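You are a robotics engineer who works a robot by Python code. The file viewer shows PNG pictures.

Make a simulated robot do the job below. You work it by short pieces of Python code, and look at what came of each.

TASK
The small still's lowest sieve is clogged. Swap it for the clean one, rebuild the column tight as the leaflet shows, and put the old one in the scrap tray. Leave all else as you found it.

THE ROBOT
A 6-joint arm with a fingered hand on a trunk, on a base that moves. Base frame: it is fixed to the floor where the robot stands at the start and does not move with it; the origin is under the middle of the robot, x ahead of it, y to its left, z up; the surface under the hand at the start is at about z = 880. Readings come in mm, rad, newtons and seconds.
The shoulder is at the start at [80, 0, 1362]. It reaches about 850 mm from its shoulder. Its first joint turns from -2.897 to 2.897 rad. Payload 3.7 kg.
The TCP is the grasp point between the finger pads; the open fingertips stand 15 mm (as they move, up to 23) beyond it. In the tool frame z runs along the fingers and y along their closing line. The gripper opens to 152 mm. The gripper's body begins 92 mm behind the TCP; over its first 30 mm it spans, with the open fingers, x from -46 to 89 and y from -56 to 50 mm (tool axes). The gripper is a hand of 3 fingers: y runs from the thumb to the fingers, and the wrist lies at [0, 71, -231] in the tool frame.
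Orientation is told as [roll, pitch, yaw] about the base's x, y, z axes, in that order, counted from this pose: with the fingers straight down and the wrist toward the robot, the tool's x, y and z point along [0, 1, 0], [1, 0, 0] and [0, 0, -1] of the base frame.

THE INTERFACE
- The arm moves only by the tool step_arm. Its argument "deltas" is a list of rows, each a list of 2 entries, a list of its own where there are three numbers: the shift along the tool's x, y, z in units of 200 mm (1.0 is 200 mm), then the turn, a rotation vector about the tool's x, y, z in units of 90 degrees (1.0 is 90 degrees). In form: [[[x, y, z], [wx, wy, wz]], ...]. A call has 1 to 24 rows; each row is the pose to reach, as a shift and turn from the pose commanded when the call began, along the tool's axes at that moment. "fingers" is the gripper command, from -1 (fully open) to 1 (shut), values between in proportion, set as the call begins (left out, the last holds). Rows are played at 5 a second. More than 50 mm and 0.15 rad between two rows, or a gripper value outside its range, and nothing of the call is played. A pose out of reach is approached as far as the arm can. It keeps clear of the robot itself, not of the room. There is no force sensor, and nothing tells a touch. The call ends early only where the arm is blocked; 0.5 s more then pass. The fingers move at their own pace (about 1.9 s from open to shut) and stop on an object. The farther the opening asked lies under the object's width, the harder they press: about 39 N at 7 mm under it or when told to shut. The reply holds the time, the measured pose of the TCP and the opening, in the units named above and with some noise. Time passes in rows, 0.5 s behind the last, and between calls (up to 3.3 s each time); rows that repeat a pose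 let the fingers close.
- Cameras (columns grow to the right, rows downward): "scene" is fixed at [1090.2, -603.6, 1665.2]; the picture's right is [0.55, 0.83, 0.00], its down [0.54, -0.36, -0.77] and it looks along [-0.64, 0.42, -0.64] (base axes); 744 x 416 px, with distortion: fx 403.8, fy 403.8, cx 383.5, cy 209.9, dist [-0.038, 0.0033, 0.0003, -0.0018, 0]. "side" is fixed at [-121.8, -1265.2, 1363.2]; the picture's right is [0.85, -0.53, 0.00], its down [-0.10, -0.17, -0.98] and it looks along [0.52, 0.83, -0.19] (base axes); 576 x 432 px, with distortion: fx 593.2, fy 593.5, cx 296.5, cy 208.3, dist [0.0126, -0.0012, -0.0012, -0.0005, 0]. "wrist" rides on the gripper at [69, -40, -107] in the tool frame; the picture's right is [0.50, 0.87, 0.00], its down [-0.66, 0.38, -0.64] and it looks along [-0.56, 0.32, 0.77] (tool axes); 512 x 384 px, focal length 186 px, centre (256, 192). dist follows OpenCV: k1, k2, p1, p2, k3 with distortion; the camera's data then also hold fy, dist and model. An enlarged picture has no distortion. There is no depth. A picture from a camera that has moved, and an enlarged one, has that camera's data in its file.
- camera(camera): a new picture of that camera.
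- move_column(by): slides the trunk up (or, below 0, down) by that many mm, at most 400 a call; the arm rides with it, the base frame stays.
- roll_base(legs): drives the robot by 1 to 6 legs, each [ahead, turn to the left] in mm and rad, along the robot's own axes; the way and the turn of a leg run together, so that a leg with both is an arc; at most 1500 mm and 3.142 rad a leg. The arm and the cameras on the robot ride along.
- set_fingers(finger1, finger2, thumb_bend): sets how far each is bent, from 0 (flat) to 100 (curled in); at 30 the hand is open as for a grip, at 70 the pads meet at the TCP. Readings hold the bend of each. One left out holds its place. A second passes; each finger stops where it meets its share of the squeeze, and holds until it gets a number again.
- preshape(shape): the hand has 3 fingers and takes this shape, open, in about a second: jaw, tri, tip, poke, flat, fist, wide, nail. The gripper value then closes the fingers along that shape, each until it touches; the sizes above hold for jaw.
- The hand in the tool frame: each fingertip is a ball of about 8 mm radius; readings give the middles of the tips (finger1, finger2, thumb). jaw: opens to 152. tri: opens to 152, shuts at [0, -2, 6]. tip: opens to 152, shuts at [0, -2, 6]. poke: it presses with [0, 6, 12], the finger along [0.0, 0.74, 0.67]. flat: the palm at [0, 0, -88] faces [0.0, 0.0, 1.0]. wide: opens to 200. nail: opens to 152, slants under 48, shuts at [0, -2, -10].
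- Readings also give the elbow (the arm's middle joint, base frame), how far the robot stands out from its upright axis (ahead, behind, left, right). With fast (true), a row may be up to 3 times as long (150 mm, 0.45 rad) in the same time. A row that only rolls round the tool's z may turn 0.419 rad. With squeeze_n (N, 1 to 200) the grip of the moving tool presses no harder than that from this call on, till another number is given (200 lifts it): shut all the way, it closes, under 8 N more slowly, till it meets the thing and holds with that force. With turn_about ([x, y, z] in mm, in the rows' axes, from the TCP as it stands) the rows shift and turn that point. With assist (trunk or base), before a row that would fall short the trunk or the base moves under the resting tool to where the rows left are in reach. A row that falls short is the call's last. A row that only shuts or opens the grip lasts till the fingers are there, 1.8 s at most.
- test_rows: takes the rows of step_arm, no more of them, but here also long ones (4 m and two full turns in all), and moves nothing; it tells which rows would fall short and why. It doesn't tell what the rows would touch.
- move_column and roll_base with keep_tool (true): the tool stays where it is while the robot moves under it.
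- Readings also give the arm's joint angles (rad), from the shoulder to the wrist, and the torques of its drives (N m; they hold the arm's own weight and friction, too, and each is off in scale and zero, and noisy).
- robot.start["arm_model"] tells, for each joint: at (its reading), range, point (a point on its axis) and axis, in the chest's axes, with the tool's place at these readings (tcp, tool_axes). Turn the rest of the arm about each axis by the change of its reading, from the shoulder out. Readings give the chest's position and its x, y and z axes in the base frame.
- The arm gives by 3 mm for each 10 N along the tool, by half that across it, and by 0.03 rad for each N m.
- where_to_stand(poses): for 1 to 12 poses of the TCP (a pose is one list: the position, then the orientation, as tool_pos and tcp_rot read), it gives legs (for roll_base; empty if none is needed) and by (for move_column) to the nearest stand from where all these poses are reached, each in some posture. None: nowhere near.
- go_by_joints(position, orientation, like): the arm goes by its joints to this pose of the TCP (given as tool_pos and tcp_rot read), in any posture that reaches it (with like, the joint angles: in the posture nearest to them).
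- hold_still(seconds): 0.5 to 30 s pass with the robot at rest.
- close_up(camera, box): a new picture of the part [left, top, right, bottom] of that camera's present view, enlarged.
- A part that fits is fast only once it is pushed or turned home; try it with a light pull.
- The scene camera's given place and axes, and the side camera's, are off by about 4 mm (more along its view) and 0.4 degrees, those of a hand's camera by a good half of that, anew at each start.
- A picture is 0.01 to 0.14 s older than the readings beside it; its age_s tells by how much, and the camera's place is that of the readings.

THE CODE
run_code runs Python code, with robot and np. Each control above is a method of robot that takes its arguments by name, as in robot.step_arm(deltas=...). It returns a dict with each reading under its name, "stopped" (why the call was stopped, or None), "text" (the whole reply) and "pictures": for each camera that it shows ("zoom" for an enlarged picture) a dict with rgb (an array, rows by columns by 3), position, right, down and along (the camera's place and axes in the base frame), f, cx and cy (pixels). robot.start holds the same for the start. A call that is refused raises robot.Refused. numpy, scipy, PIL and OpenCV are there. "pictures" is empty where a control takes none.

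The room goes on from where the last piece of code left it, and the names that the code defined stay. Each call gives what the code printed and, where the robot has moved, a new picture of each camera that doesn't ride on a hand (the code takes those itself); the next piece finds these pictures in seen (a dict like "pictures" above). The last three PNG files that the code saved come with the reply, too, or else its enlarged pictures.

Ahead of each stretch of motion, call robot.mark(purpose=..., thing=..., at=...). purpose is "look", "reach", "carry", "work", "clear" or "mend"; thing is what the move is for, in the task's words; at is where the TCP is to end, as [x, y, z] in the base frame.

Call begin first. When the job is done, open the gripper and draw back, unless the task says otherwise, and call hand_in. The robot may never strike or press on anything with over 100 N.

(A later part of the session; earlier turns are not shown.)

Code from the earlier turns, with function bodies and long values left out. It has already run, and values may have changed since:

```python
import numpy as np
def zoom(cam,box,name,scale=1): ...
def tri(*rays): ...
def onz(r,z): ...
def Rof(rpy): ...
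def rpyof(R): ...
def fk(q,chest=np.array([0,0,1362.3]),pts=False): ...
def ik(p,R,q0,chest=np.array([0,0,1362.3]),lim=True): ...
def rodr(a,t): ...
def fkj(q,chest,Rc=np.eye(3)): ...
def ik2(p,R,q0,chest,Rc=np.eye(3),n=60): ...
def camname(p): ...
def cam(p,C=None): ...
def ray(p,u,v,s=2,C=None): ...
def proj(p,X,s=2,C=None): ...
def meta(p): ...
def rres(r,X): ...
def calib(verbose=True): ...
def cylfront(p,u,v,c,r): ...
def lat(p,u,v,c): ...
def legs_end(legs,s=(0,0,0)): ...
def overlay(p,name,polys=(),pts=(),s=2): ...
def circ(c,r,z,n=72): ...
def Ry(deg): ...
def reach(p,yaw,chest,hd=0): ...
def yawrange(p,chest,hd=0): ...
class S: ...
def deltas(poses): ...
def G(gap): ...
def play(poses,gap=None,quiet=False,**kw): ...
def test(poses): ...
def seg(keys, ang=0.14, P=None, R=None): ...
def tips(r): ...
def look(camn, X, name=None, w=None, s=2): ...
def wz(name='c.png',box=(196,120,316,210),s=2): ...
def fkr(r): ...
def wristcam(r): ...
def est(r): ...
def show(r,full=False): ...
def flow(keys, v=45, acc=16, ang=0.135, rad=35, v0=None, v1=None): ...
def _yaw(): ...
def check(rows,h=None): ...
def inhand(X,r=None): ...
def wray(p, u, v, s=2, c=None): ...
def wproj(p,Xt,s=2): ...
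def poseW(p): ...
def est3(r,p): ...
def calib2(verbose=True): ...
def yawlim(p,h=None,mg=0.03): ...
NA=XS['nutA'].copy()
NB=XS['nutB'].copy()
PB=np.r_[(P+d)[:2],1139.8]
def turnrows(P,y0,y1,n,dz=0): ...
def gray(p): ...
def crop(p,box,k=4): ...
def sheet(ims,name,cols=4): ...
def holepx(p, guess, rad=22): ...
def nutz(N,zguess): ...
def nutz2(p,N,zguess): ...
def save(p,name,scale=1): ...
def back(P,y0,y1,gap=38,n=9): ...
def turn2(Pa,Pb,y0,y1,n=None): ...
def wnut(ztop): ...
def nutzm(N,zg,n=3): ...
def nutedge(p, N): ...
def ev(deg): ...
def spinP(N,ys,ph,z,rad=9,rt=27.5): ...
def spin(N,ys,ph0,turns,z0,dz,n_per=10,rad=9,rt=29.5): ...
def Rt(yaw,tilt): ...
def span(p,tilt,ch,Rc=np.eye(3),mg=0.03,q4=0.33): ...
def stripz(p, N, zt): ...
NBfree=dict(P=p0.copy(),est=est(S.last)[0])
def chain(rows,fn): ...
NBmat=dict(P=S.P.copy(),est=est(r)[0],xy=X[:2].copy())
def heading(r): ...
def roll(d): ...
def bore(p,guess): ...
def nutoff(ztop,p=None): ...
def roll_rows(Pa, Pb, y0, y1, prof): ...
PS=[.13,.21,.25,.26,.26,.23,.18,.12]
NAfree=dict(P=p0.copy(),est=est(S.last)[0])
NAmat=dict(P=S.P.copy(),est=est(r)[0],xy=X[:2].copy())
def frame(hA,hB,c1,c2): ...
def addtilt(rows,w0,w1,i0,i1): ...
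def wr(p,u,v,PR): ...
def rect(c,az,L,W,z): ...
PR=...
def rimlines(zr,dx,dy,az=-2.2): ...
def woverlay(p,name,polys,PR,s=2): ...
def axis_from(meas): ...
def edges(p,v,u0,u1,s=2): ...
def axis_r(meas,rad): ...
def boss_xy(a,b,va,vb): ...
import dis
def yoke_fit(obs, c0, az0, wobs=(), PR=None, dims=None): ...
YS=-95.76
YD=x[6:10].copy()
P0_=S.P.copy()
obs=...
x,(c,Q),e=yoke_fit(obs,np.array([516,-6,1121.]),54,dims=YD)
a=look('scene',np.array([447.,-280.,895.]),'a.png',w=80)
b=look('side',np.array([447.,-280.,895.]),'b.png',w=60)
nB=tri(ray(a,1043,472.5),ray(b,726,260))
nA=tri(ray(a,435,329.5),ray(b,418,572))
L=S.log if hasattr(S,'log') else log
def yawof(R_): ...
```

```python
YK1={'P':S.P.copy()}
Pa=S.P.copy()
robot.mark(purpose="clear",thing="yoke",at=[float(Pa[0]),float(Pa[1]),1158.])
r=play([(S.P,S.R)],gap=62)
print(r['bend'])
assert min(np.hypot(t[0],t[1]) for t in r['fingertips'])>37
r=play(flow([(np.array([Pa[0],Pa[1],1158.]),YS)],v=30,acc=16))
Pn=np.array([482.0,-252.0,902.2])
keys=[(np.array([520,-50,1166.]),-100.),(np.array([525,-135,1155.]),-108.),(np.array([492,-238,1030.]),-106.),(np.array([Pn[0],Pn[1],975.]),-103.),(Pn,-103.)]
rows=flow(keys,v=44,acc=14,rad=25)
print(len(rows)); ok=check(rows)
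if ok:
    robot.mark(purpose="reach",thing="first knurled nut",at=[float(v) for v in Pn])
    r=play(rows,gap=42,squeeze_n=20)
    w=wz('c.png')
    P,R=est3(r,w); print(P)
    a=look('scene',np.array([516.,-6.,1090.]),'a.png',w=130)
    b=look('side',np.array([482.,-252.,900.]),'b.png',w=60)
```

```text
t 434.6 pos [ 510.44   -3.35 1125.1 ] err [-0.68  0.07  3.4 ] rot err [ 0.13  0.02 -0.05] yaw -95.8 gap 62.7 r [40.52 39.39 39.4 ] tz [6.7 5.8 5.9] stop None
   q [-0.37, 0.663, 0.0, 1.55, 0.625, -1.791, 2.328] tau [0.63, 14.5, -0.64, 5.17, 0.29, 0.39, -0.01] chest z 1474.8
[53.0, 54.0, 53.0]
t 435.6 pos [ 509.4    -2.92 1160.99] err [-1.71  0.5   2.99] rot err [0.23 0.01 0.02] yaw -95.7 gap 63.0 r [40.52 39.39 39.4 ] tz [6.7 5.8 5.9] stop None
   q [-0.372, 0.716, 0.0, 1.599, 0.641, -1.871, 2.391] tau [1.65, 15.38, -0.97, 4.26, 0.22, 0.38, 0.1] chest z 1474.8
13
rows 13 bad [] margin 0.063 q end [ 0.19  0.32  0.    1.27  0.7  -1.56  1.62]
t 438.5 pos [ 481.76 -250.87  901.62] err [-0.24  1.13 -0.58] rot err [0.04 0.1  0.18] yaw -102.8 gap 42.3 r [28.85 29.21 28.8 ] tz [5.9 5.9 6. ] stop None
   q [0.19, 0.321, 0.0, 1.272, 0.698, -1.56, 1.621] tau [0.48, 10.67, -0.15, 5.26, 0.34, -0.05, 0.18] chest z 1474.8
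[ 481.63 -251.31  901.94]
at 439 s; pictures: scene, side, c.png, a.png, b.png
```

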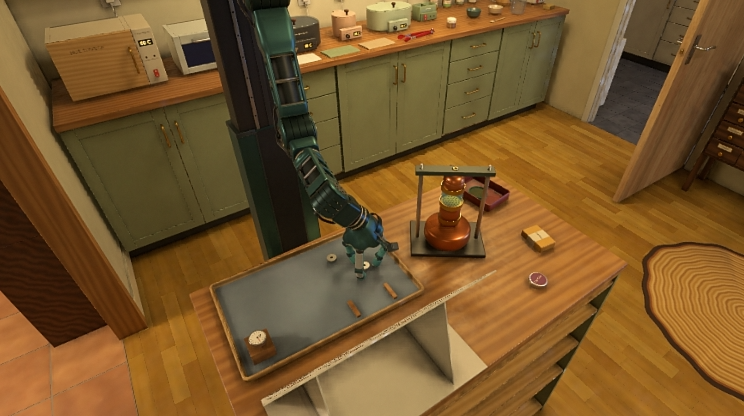

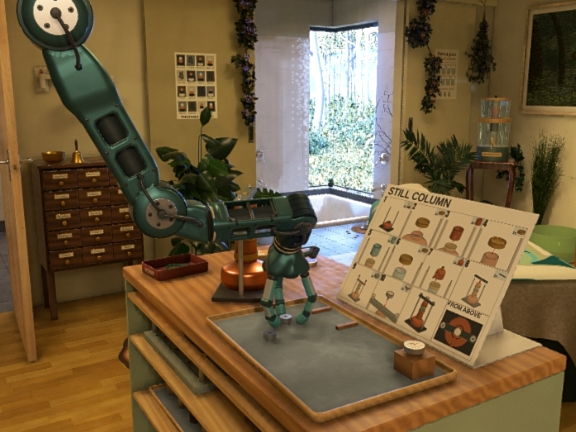

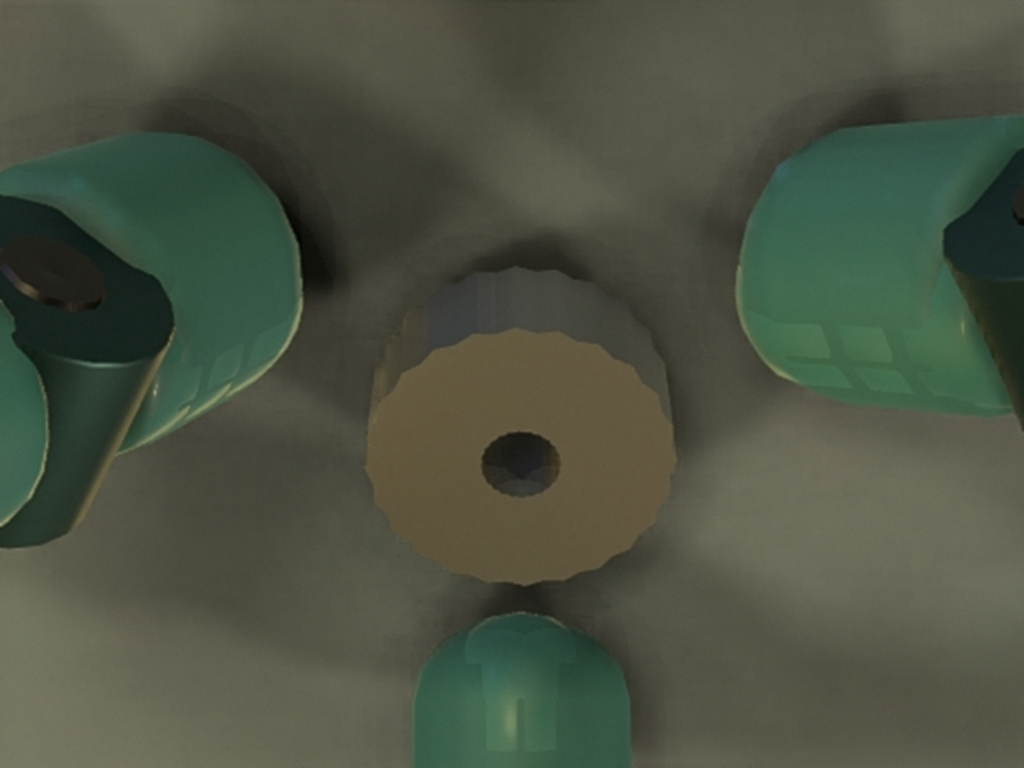

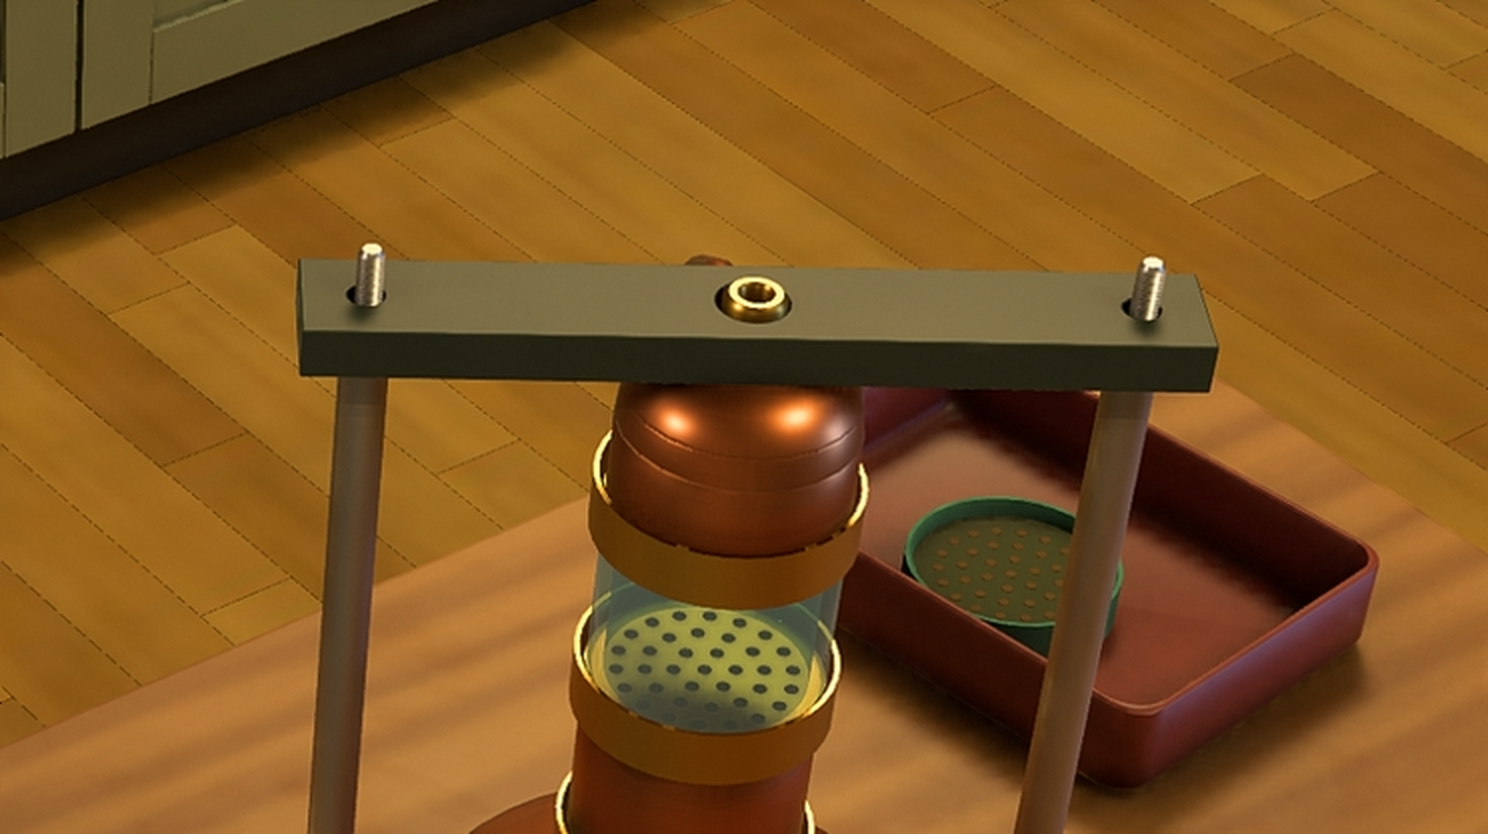

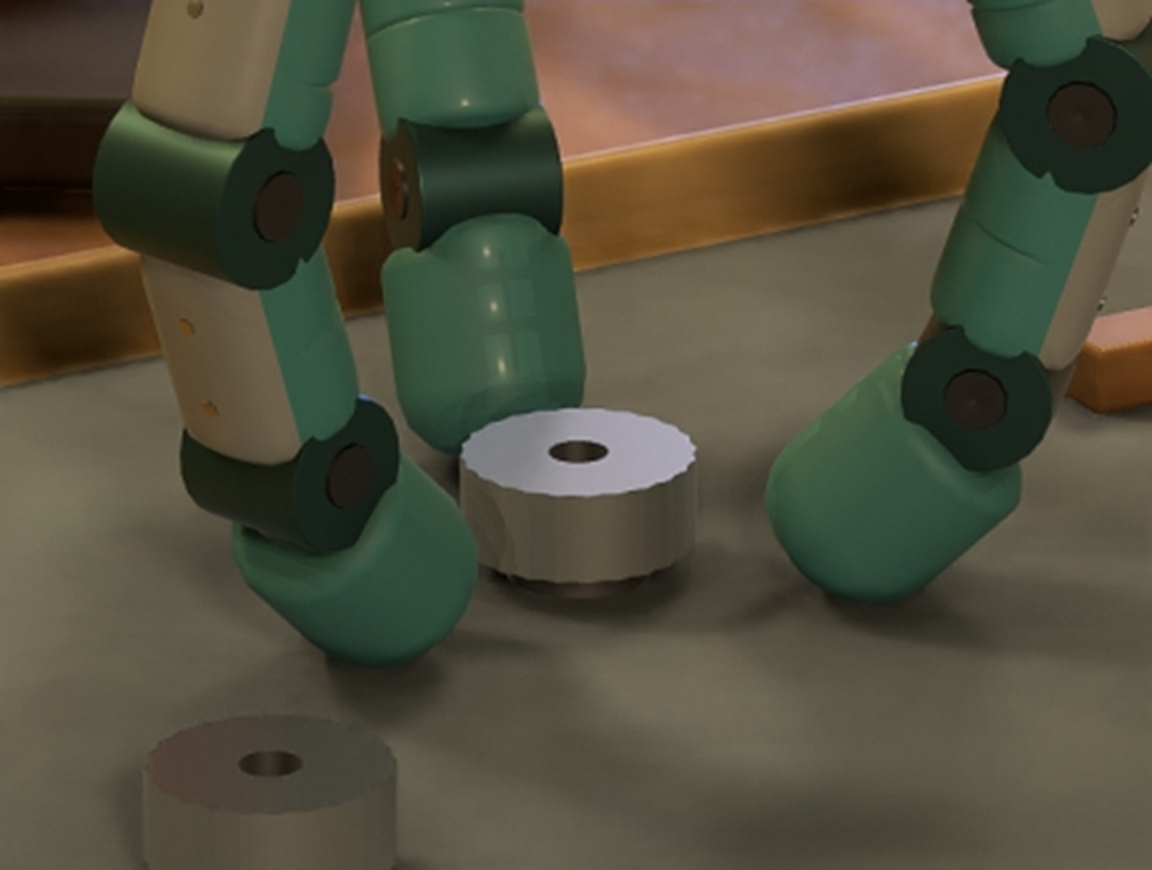

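```python
o=onz(wray(w,521,464),P[2]-898.3); print(o,R@np.r_[o[:2],0])
r=play([(S.P,S.R)],gap=0,squeeze_n=20)
w=wz('c.png')
P,R=est3(r,w); print(P)
b=look('side',np.array([482.,-252.,900.]),'b.png',w=60)
print(nutoff(898.3))
```

```text
[0.39 0.47 3.64] [ 0.28 -0.55 -0.  ]
t 439.8 pos [ 482.35 -251.04  902.05] err [ 0.35  0.96 -0.15] rot err [0.04 0.04 0.18] yaw -102.8 gap 20.8 r [18.38 18.52 17.8 ] tz [6.1 6.2 5.3] stop None
   q [0.19, 0.323, 0.0, 1.272, 0.698, -1.56, 1.621] tau [1.25, 10.43, -1.02, 5.28, 0.43, 0.2, 0.11] chest z 1474.7
[ 482.04 -251.45  902.2 ]
(array([ 0.54, -0.38]), array([ 482.04, -251.45,  902.2 ]))
at 440 s; pictures: scene, side, c.png, b.png
```

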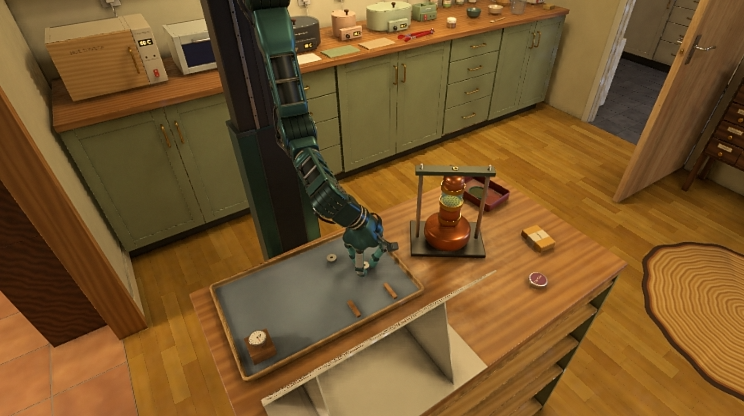

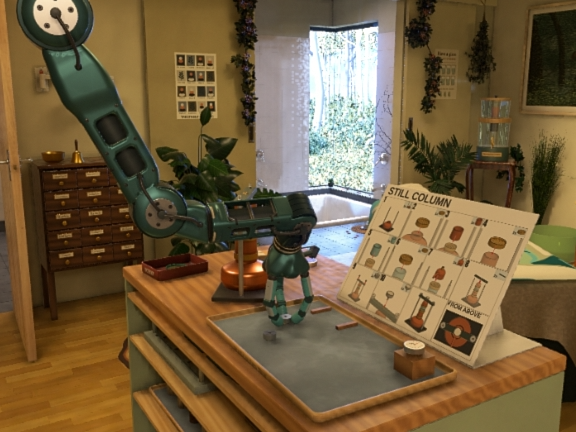

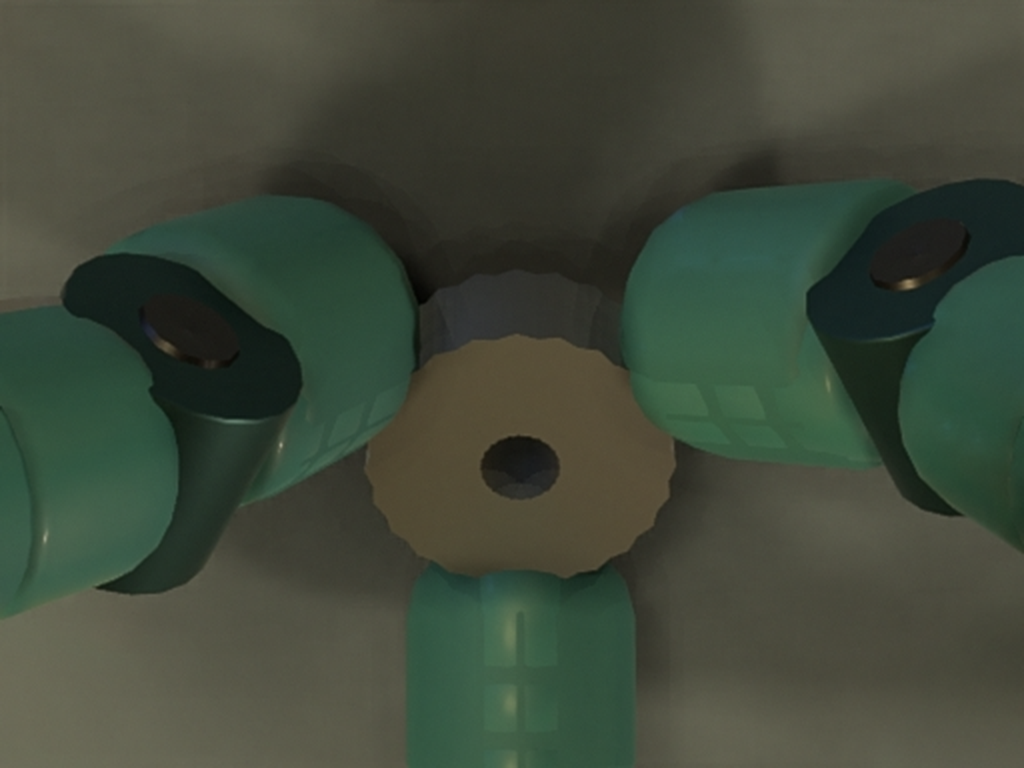

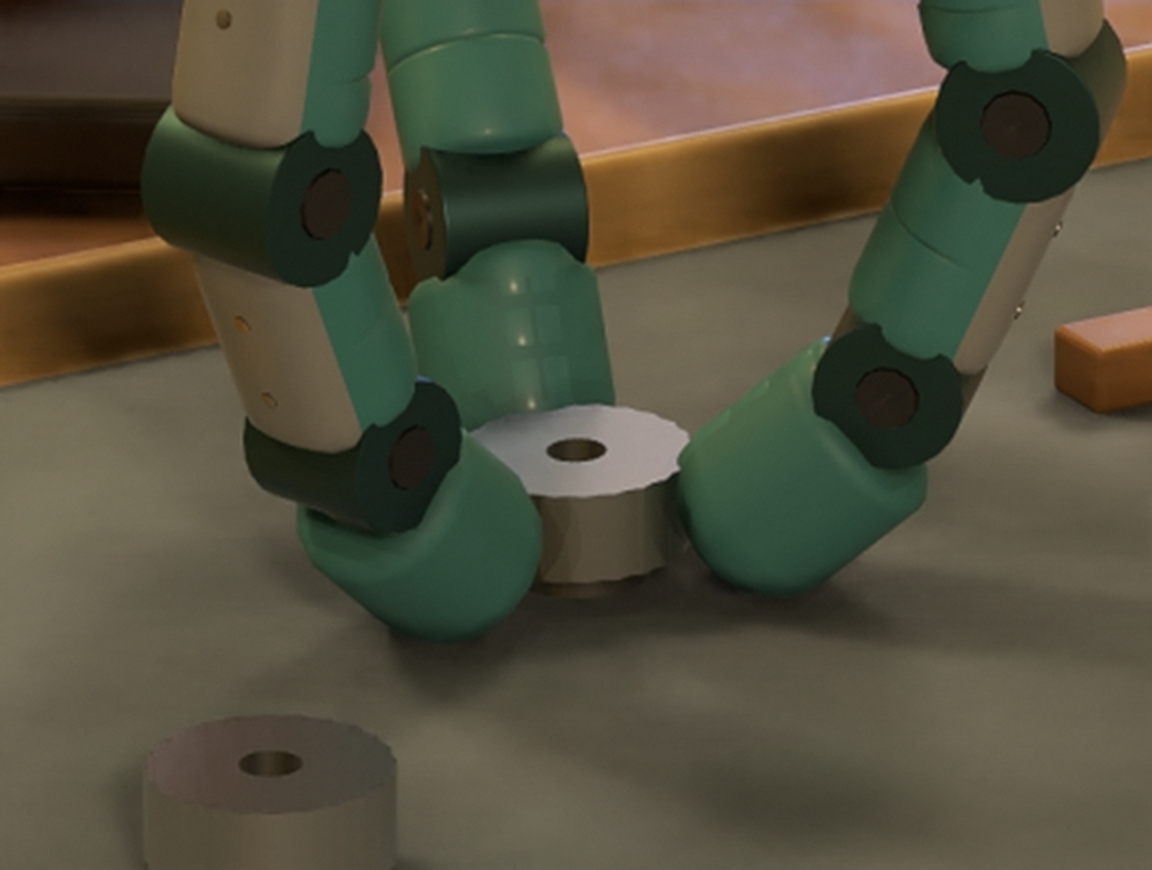

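```python
w_nB0=w
Pa=S.P.copy()
Pt=np.array([564.3,60.6,1151.5])
keys=[(Pa+[0,0,50],-103.),(np.array([500,-220,1040.]),-104.),(np.array([540,-120,1150.]),-102.),(np.array([558,10,1172.]),-72.),(np.array([Pt[0],Pt[1],1170.]),-58.),(Pt,-56.)]
rows=flow(keys,v=44,acc=14,rad=20)
print(len(rows)); ok=check(rows)
for p,R_ in rows: print(np.round(p,1), yawof(R_))
if ok:
    robot.mark(purpose="carry",thing="first knurled nut",at=[563.8,60.6,1143.])
    r=play(rows)
    w=wz('c.png')
    P,R=est3(r,w); print(P)
    a=look('scene',np.array([563.8,60.6,1137.]),'a.png',w=40)
    b=look('side',np.array([563.8,60.6,1137.]),'b.png',w=40)
```

```text
16
rows 16 bad [] margin 0.067 q end [-0.43  1.16  0.    0.58  0.71 -1.8   1.57]
[ 482.  -252.   910.5] -103.0
[ 482.  -252.   932.5] -103.0
[ 485.2 -246.3  967.6] -103.2
[ 493.4 -231.8 1007.6] -103.6
[ 502.4 -213.9 1045.8] -103.8
[ 513.5 -186.2 1077.2] -103.3
[ 524.8 -158.  1108.2] -102.8
[ 536.  -129.7 1139. ] -102.1
[ 543.6  -94.3 1154.3] -96.1
[ 548.1  -61.3 1159.9] -88.5
[ 552.7  -28.3 1165.5] -80.8
[ 557.2    4.2 1170.5] -73.2
[ 560.9   33.2 1171.1] -65.6
[ 563.4   53.5 1168.5] -59.8
[ 564.3   60.6 1157. ] -56.6
[ 564.3   60.6 1151.5] -56.0
t 443.7 pos [ 564.24   61.34 1154.45] err [-0.06  0.74  2.95] rot err [-0.09  0.1   0.35] yaw -55.6 gap 20.2 r [18.15 18.32 17.8 ] tz [6.3 5.4 5.3] stop None
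   q [-0.428, 1.168, 0.0, 0.581, 0.712, -1.812, 1.566] tau [1.06, 18.18, -0.59, 5.58, 0.42, 0.03, 0.1] chest z 1474.8
[ 564.06   61.2  1154.25]
at 444 s; pictures: scene, side, c.png, a.png, b.png
```

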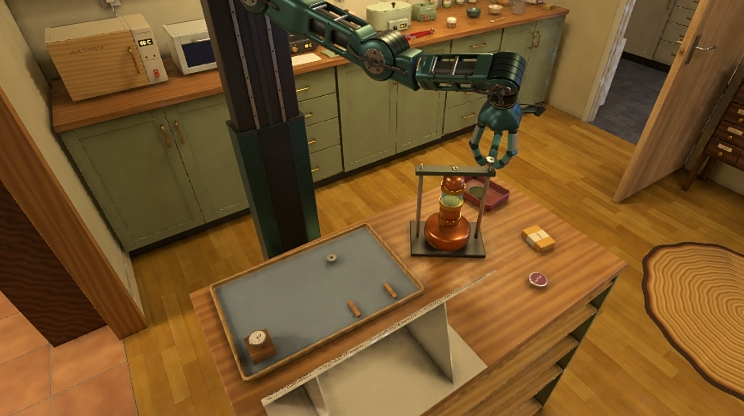

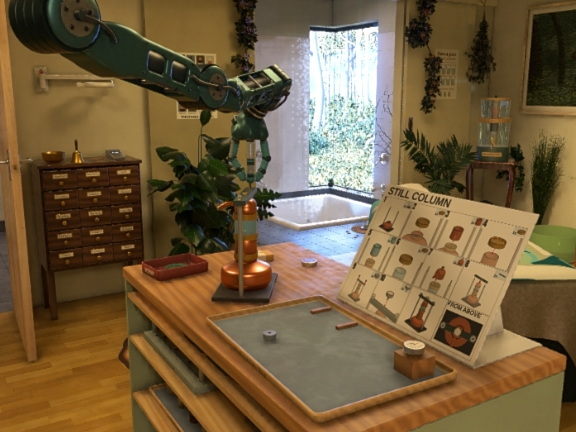

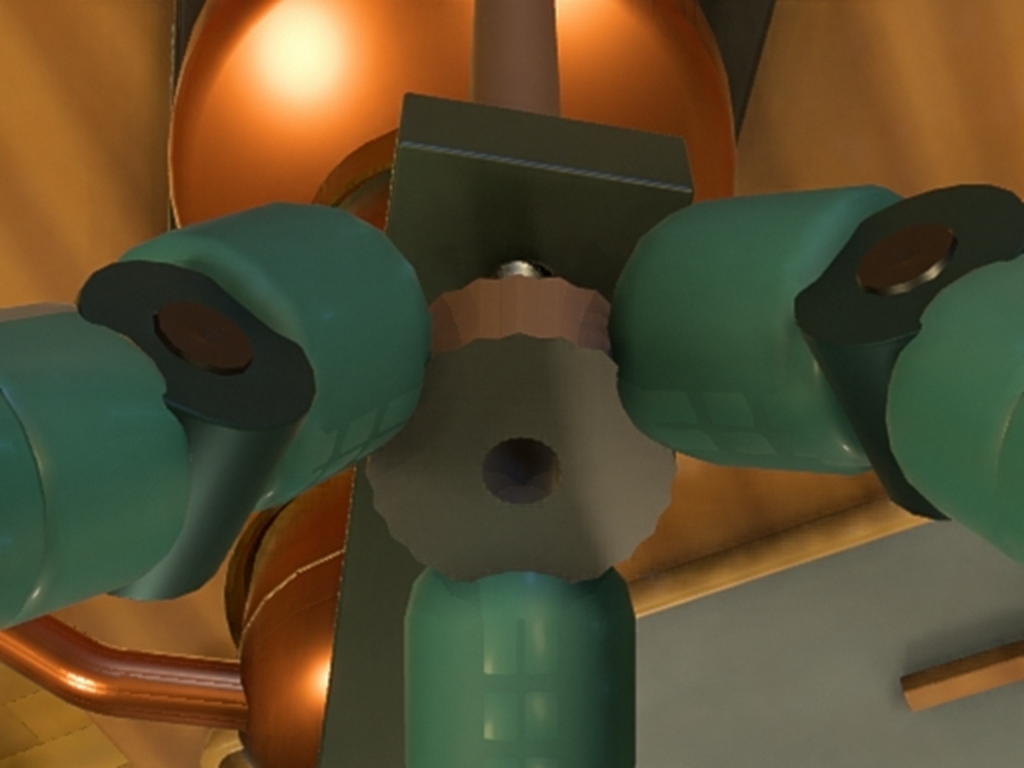

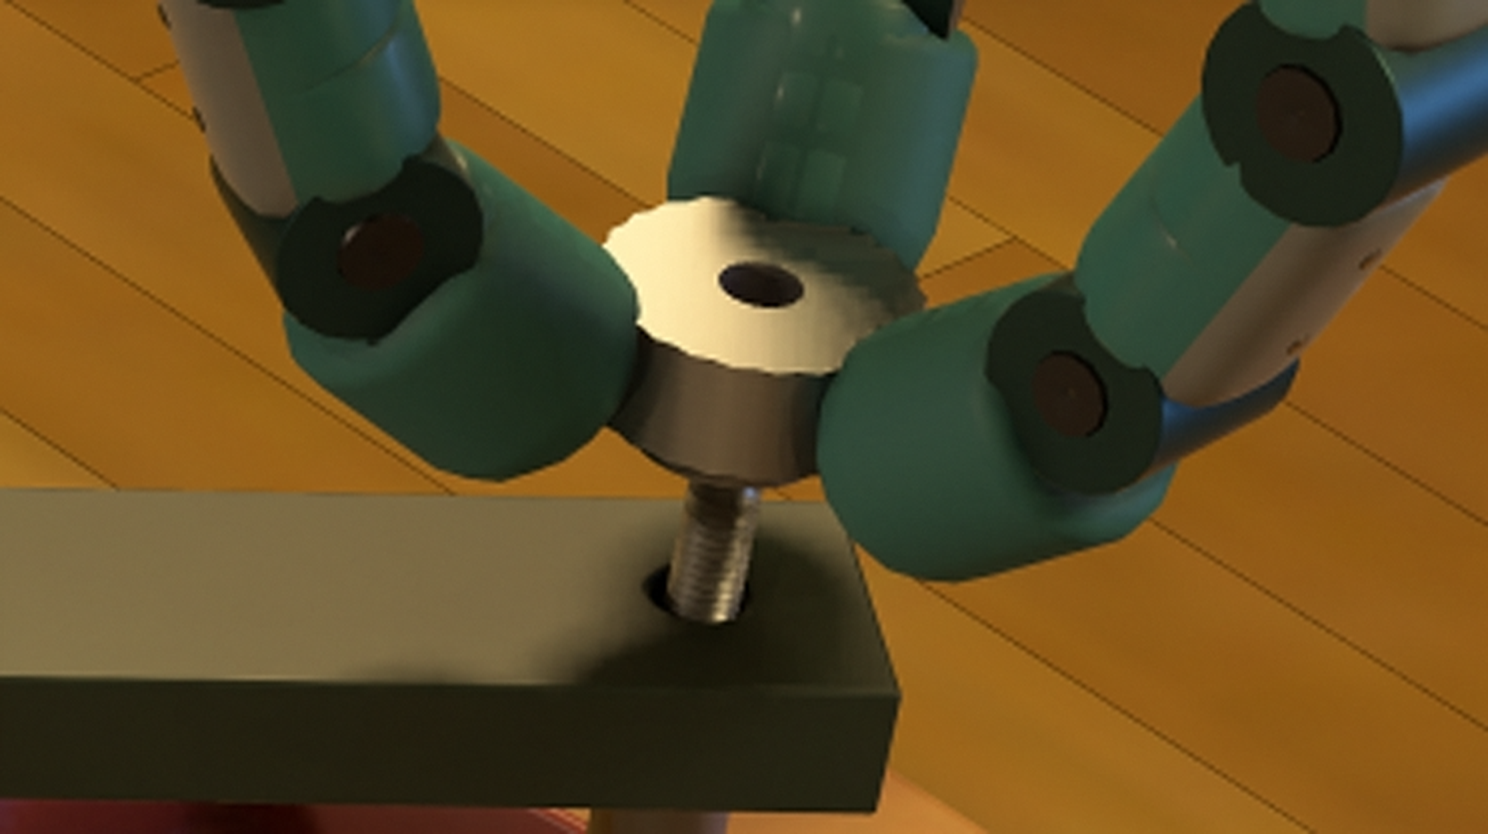

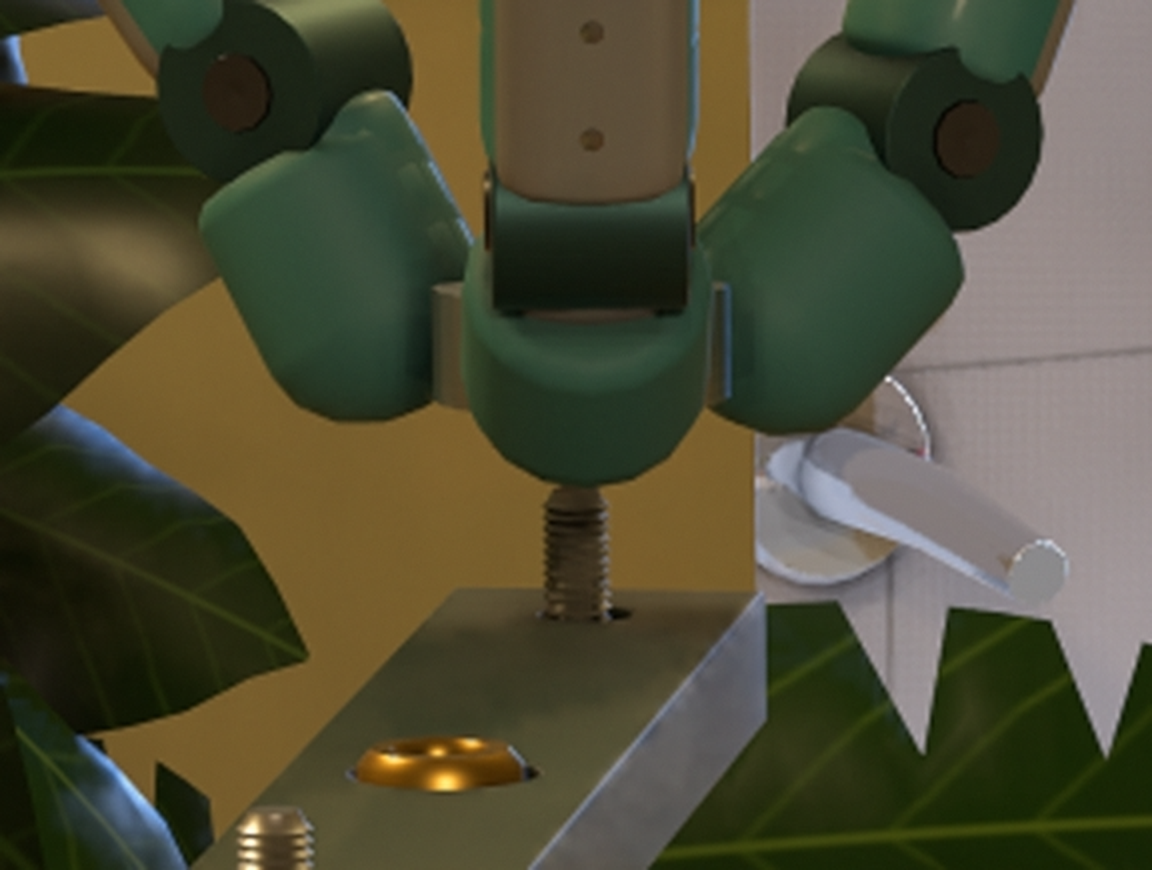

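```python
st,e=axis_r([(b,544,560,-1),(b,609,560,1),(a,676,560,-1),(a,751,560,1)],2.9); print('stud',st,e)
nt,e=axis_r([(b,edges(b,340,424,444),340,-1),(b,edges(b,340,724,742),340,1)],13) if False else (None,None)
uc=(433+732)/2
X=tri(ray(a,761,284),ray(b,uc,288)); print('nut top',X)
o,d=ray(b,uc,340); n=np.array([d[1],-d[0]]); n/=np.linalg.norm(n)
oa,da=ray(a,761,284); t=(n@(o[:2]-oa[:2]))/(n@da[:2]); print('nut top (scene ray x side plane)',oa+t*da)
print('wrist',P+R@onz(wray(w,521,470),3.7))
```

```text
stud [563.91  60.79] [-0.05  0.04 -0.02  0.02]
nut top (array([ 564.15,   59.57, 1150.18]), [0.15, 0.15])
nut top (scene ray x side plane) [ 564.15   59.55 1150.36]
wrist [ 564.36   60.44 1150.55]
at 444 s; pictures: none, as the robot has not moved
```

```python
P0_=S.P.copy()
r=play([(P0_+np.array([-0.2,1.1,-3.3]),S.R)])
a=look('scene',np.array([563.8,60.6,1137.]),'a.png',w=40)
b=look('side',np.array([563.8,60.6,1137.]),'b.png',w=40)
```

```text
t 444.4 pos [ 563.97   62.11 1150.79] err [-0.13  0.41  2.59] rot err [-0.11  0.15  0.31] yaw -55.7 gap 20.2 r [18.15 18.32 17.8 ] tz [6.3 5.4 5.3] stop None
   q [-0.429, 1.169, 0.0, 0.564, 0.71, -1.798, 1.557] tau [0.63, 19.29, -1.0, 4.57, 0.46, 0.15, 0.04] chest z 1474.8
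Traceback (most recent call last):
  File "code128", line 3, in <module>
    a=look('scene',np.array([563.8,60.6,1137.]),'a.png',w=40)
  File "code19", line 8, in look
    base=st['pictures'][camn] if camn!='wrist' else None
         ~~^^^^^^^^^^^^
IndexError: only integers, slices (`:`), ellipsis (`...`), numpy.newaxis (`None`) and integer or boolean arrays are valid indices
at 444 s; pictures: scene, side
```

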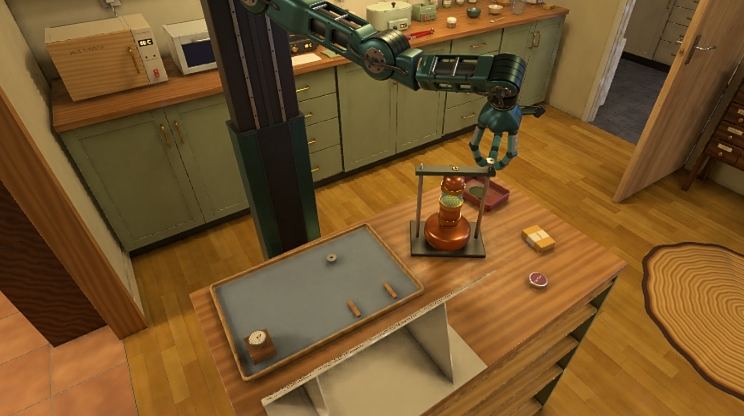

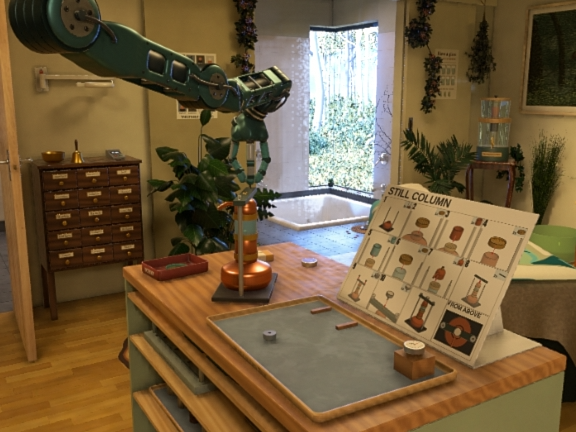

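```python
st=robot.start
import types,builtins
def gnames(f):
    out=set()
    def walk(co):
        for ins in dis.get_instructions(co):
            if ins.opname=='LOAD_GLOBAL': out.add(ins.argval)
        for k in co.co_consts:
            if isinstance(k,types.CodeType): walk(k)
    walk(f.__code__); return out
allg={}
for n_,f in list(globals().items()):
    if isinstance(f,types.FunctionType) and f.__globals__ is globals():
        for g_ in gnames(f):
            if g_ in globals() and not isinstance(globals()[g_],(types.FunctionType,types.ModuleType,type)): allg.setdefault(g_,[]).append(n_)
for k_,v_ in allg.items(): print(k_,type(globals()[k_]).__name__,getattr(globals()[k_],'shape',''),v_)
a=look('scene',np.array([563.8,60.6,1137.]),'a.png',w=40)
b=look('side',np.array([563.8,60.6,1137.]),'b.png',w=40)
```

```text
robot Robot <function Robot.__getattr__.<locals>.call at 0x7f5b4a8fe480> ['zoom', 'play', 'test', 'look', 'roll']
R0 ndarray (3, 3) ['Rof', 'rpyof']
qa ndarray (7,) ['fk', 'fkj']
PT ndarray (7, 3) ['fk', 'fkj']
JI list  ['fk', 'ik', 'fkj', 'ik2', 'check', 'yawlim', 'span']
TA ndarray (3, 3) ['fk', 'fkj']
AX ndarray (7, 3) ['fk']
TCP0 ndarray (3,) ['fk', 'fkj']
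qr ndarray (7, 2) ['ik', 'ik2', 'check', 'yawlim', 'span']
AXn ndarray (7, 3) ['fkj']
CAL dict  ['cam', 'calib', 'wray', 'wproj', 'calib2']
TIPOBS list  ['calib']
LEVEL list  ['calib', 'calib2']
PAIRS dict  ['calib', 'calib2']
st dict  ['look']
CP ndarray (3,) ['wristcam', 'wray', 'wproj', 'poseW']
CM ndarray (3, 3) ['wristcam', 'wray', 'wproj', 'poseW']
POSES dict  ['calib2']
WOBS list  ['calib2']
TO list  ['calib2']
sv ndarray (2,) ['rimlines']
at 444 s; pictures: a.png, b.png
```

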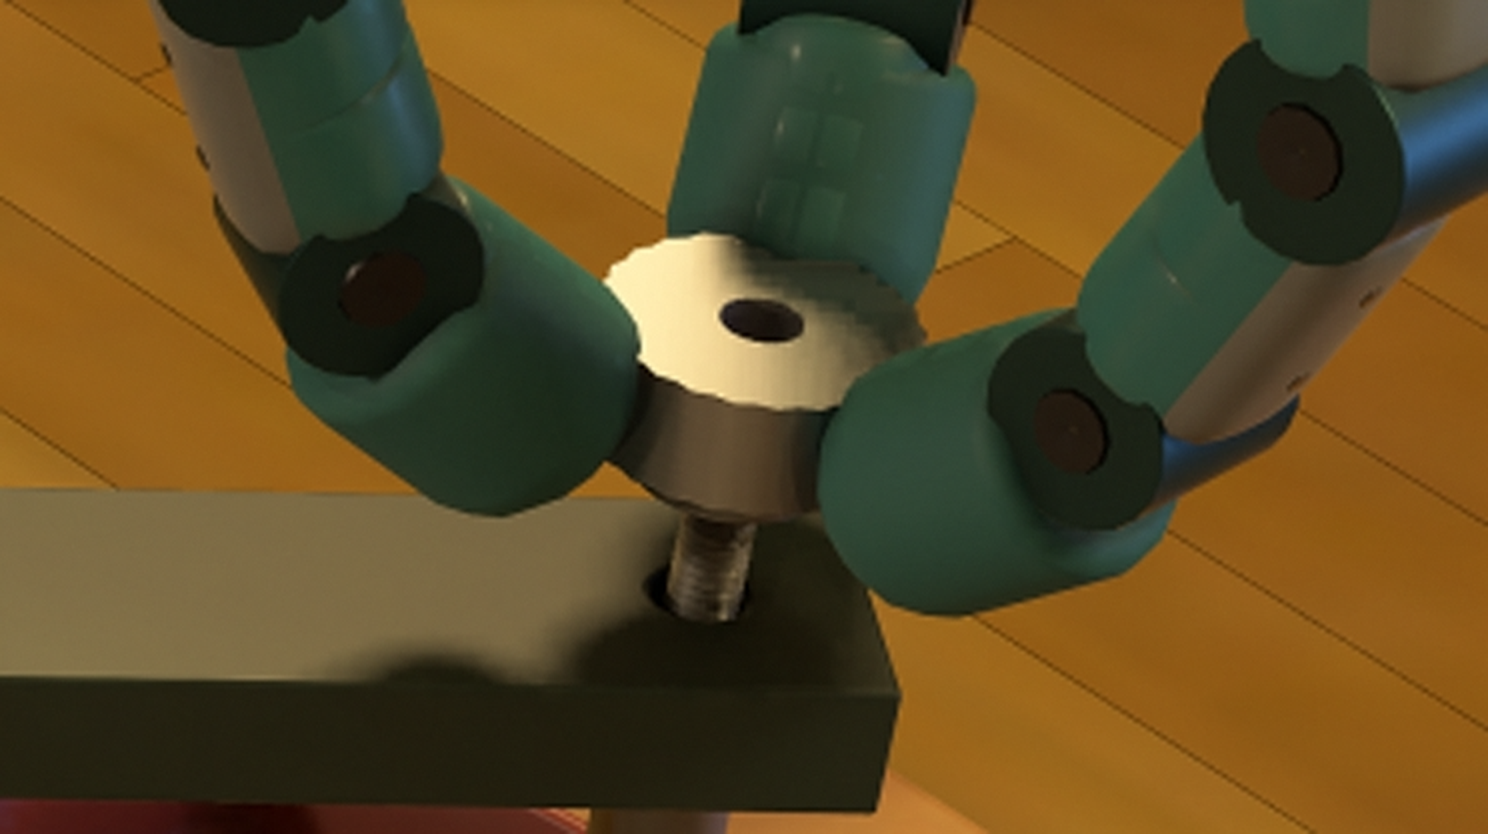

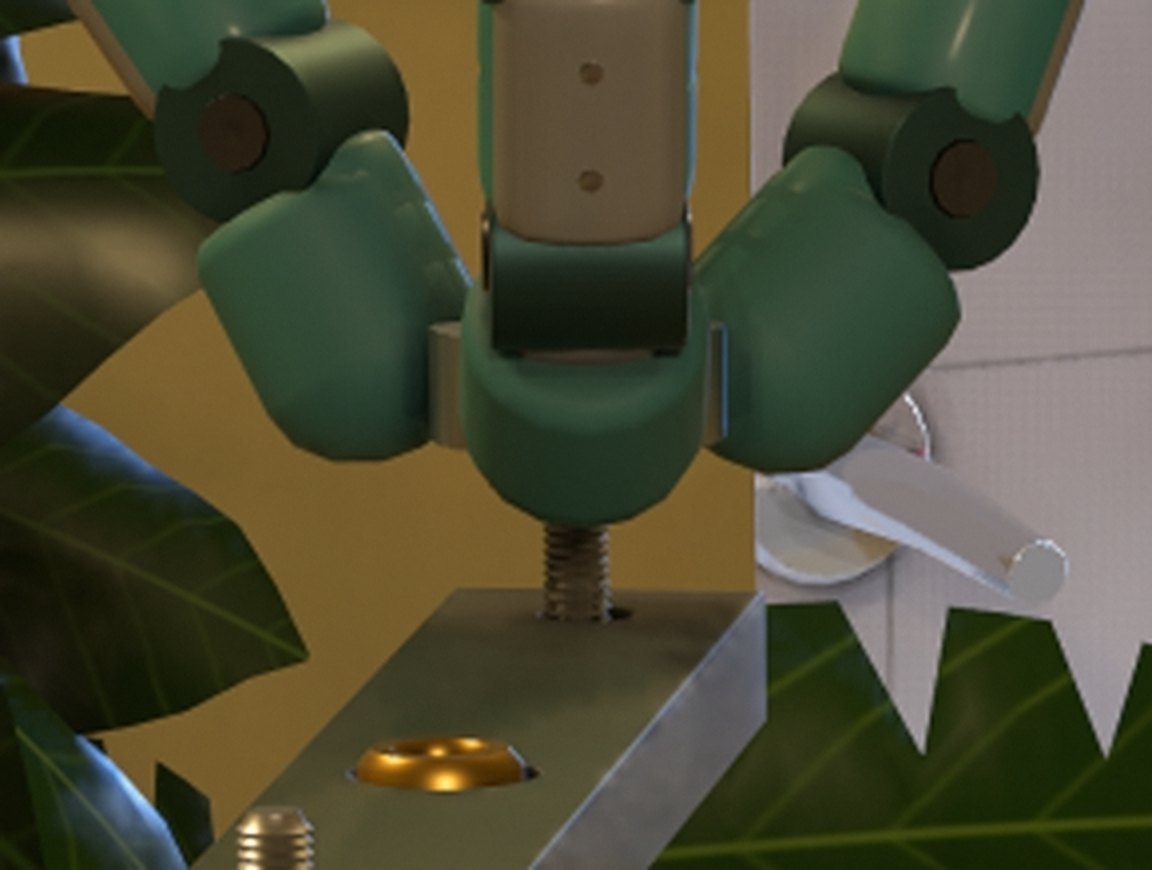

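```python
def nut_top(a,ua,va,b,ub,vb):
    o,d=ray(b,ub,vb); n=np.array([d[1],-d[0]]); n/=np.linalg.norm(n)
    oa,da=ray(a,ua,va); t=(n@(o[:2]-oa[:2]))/(n@da[:2]); return oa+t*da
X=nut_top(a,762,320,b,578.7,380); print(X)
off=np.array([563.9,60.75])-X[:2]; print(off)
if np.linalg.norm(off)<0.7:
    P0_=S.P.copy(); d=np.r_[off*0.7,0]
    dz=X[2]-1139.2+0.7
    r=play([(P0_+d+[0,0,-z],S.R) for z in (1.5,4,6.5,dz)])
    a=look('scene',np.array([563.8,60.6,1137.]),'a.png',w=40)
    b=look('side',np.array([563.8,60.6,1137.]),'b.png',w=40)
    w=wz('c.png')
```

```text
[ 564.2    60.48 1146.7 ]
[-0.3   0.27]
t 445.7 pos [ 563.26   61.89 1142.34] err [-0.63 -0.    2.34] rot err [-0.05  0.1   0.26] yaw -55.7 gap 20.1 r [18.15 18.32 17.8 ] tz [6.3 5.4 5.3] stop None
   q [-0.429, 1.164, 0.0, 0.543, 0.707, -1.777, 1.541] tau [0.72, 16.83, -0.46, 5.47, 0.34, -0.02, 0.17] chest z 1474.8
at 446 s; pictures: scene, side, a.png, b.png, c.png
```

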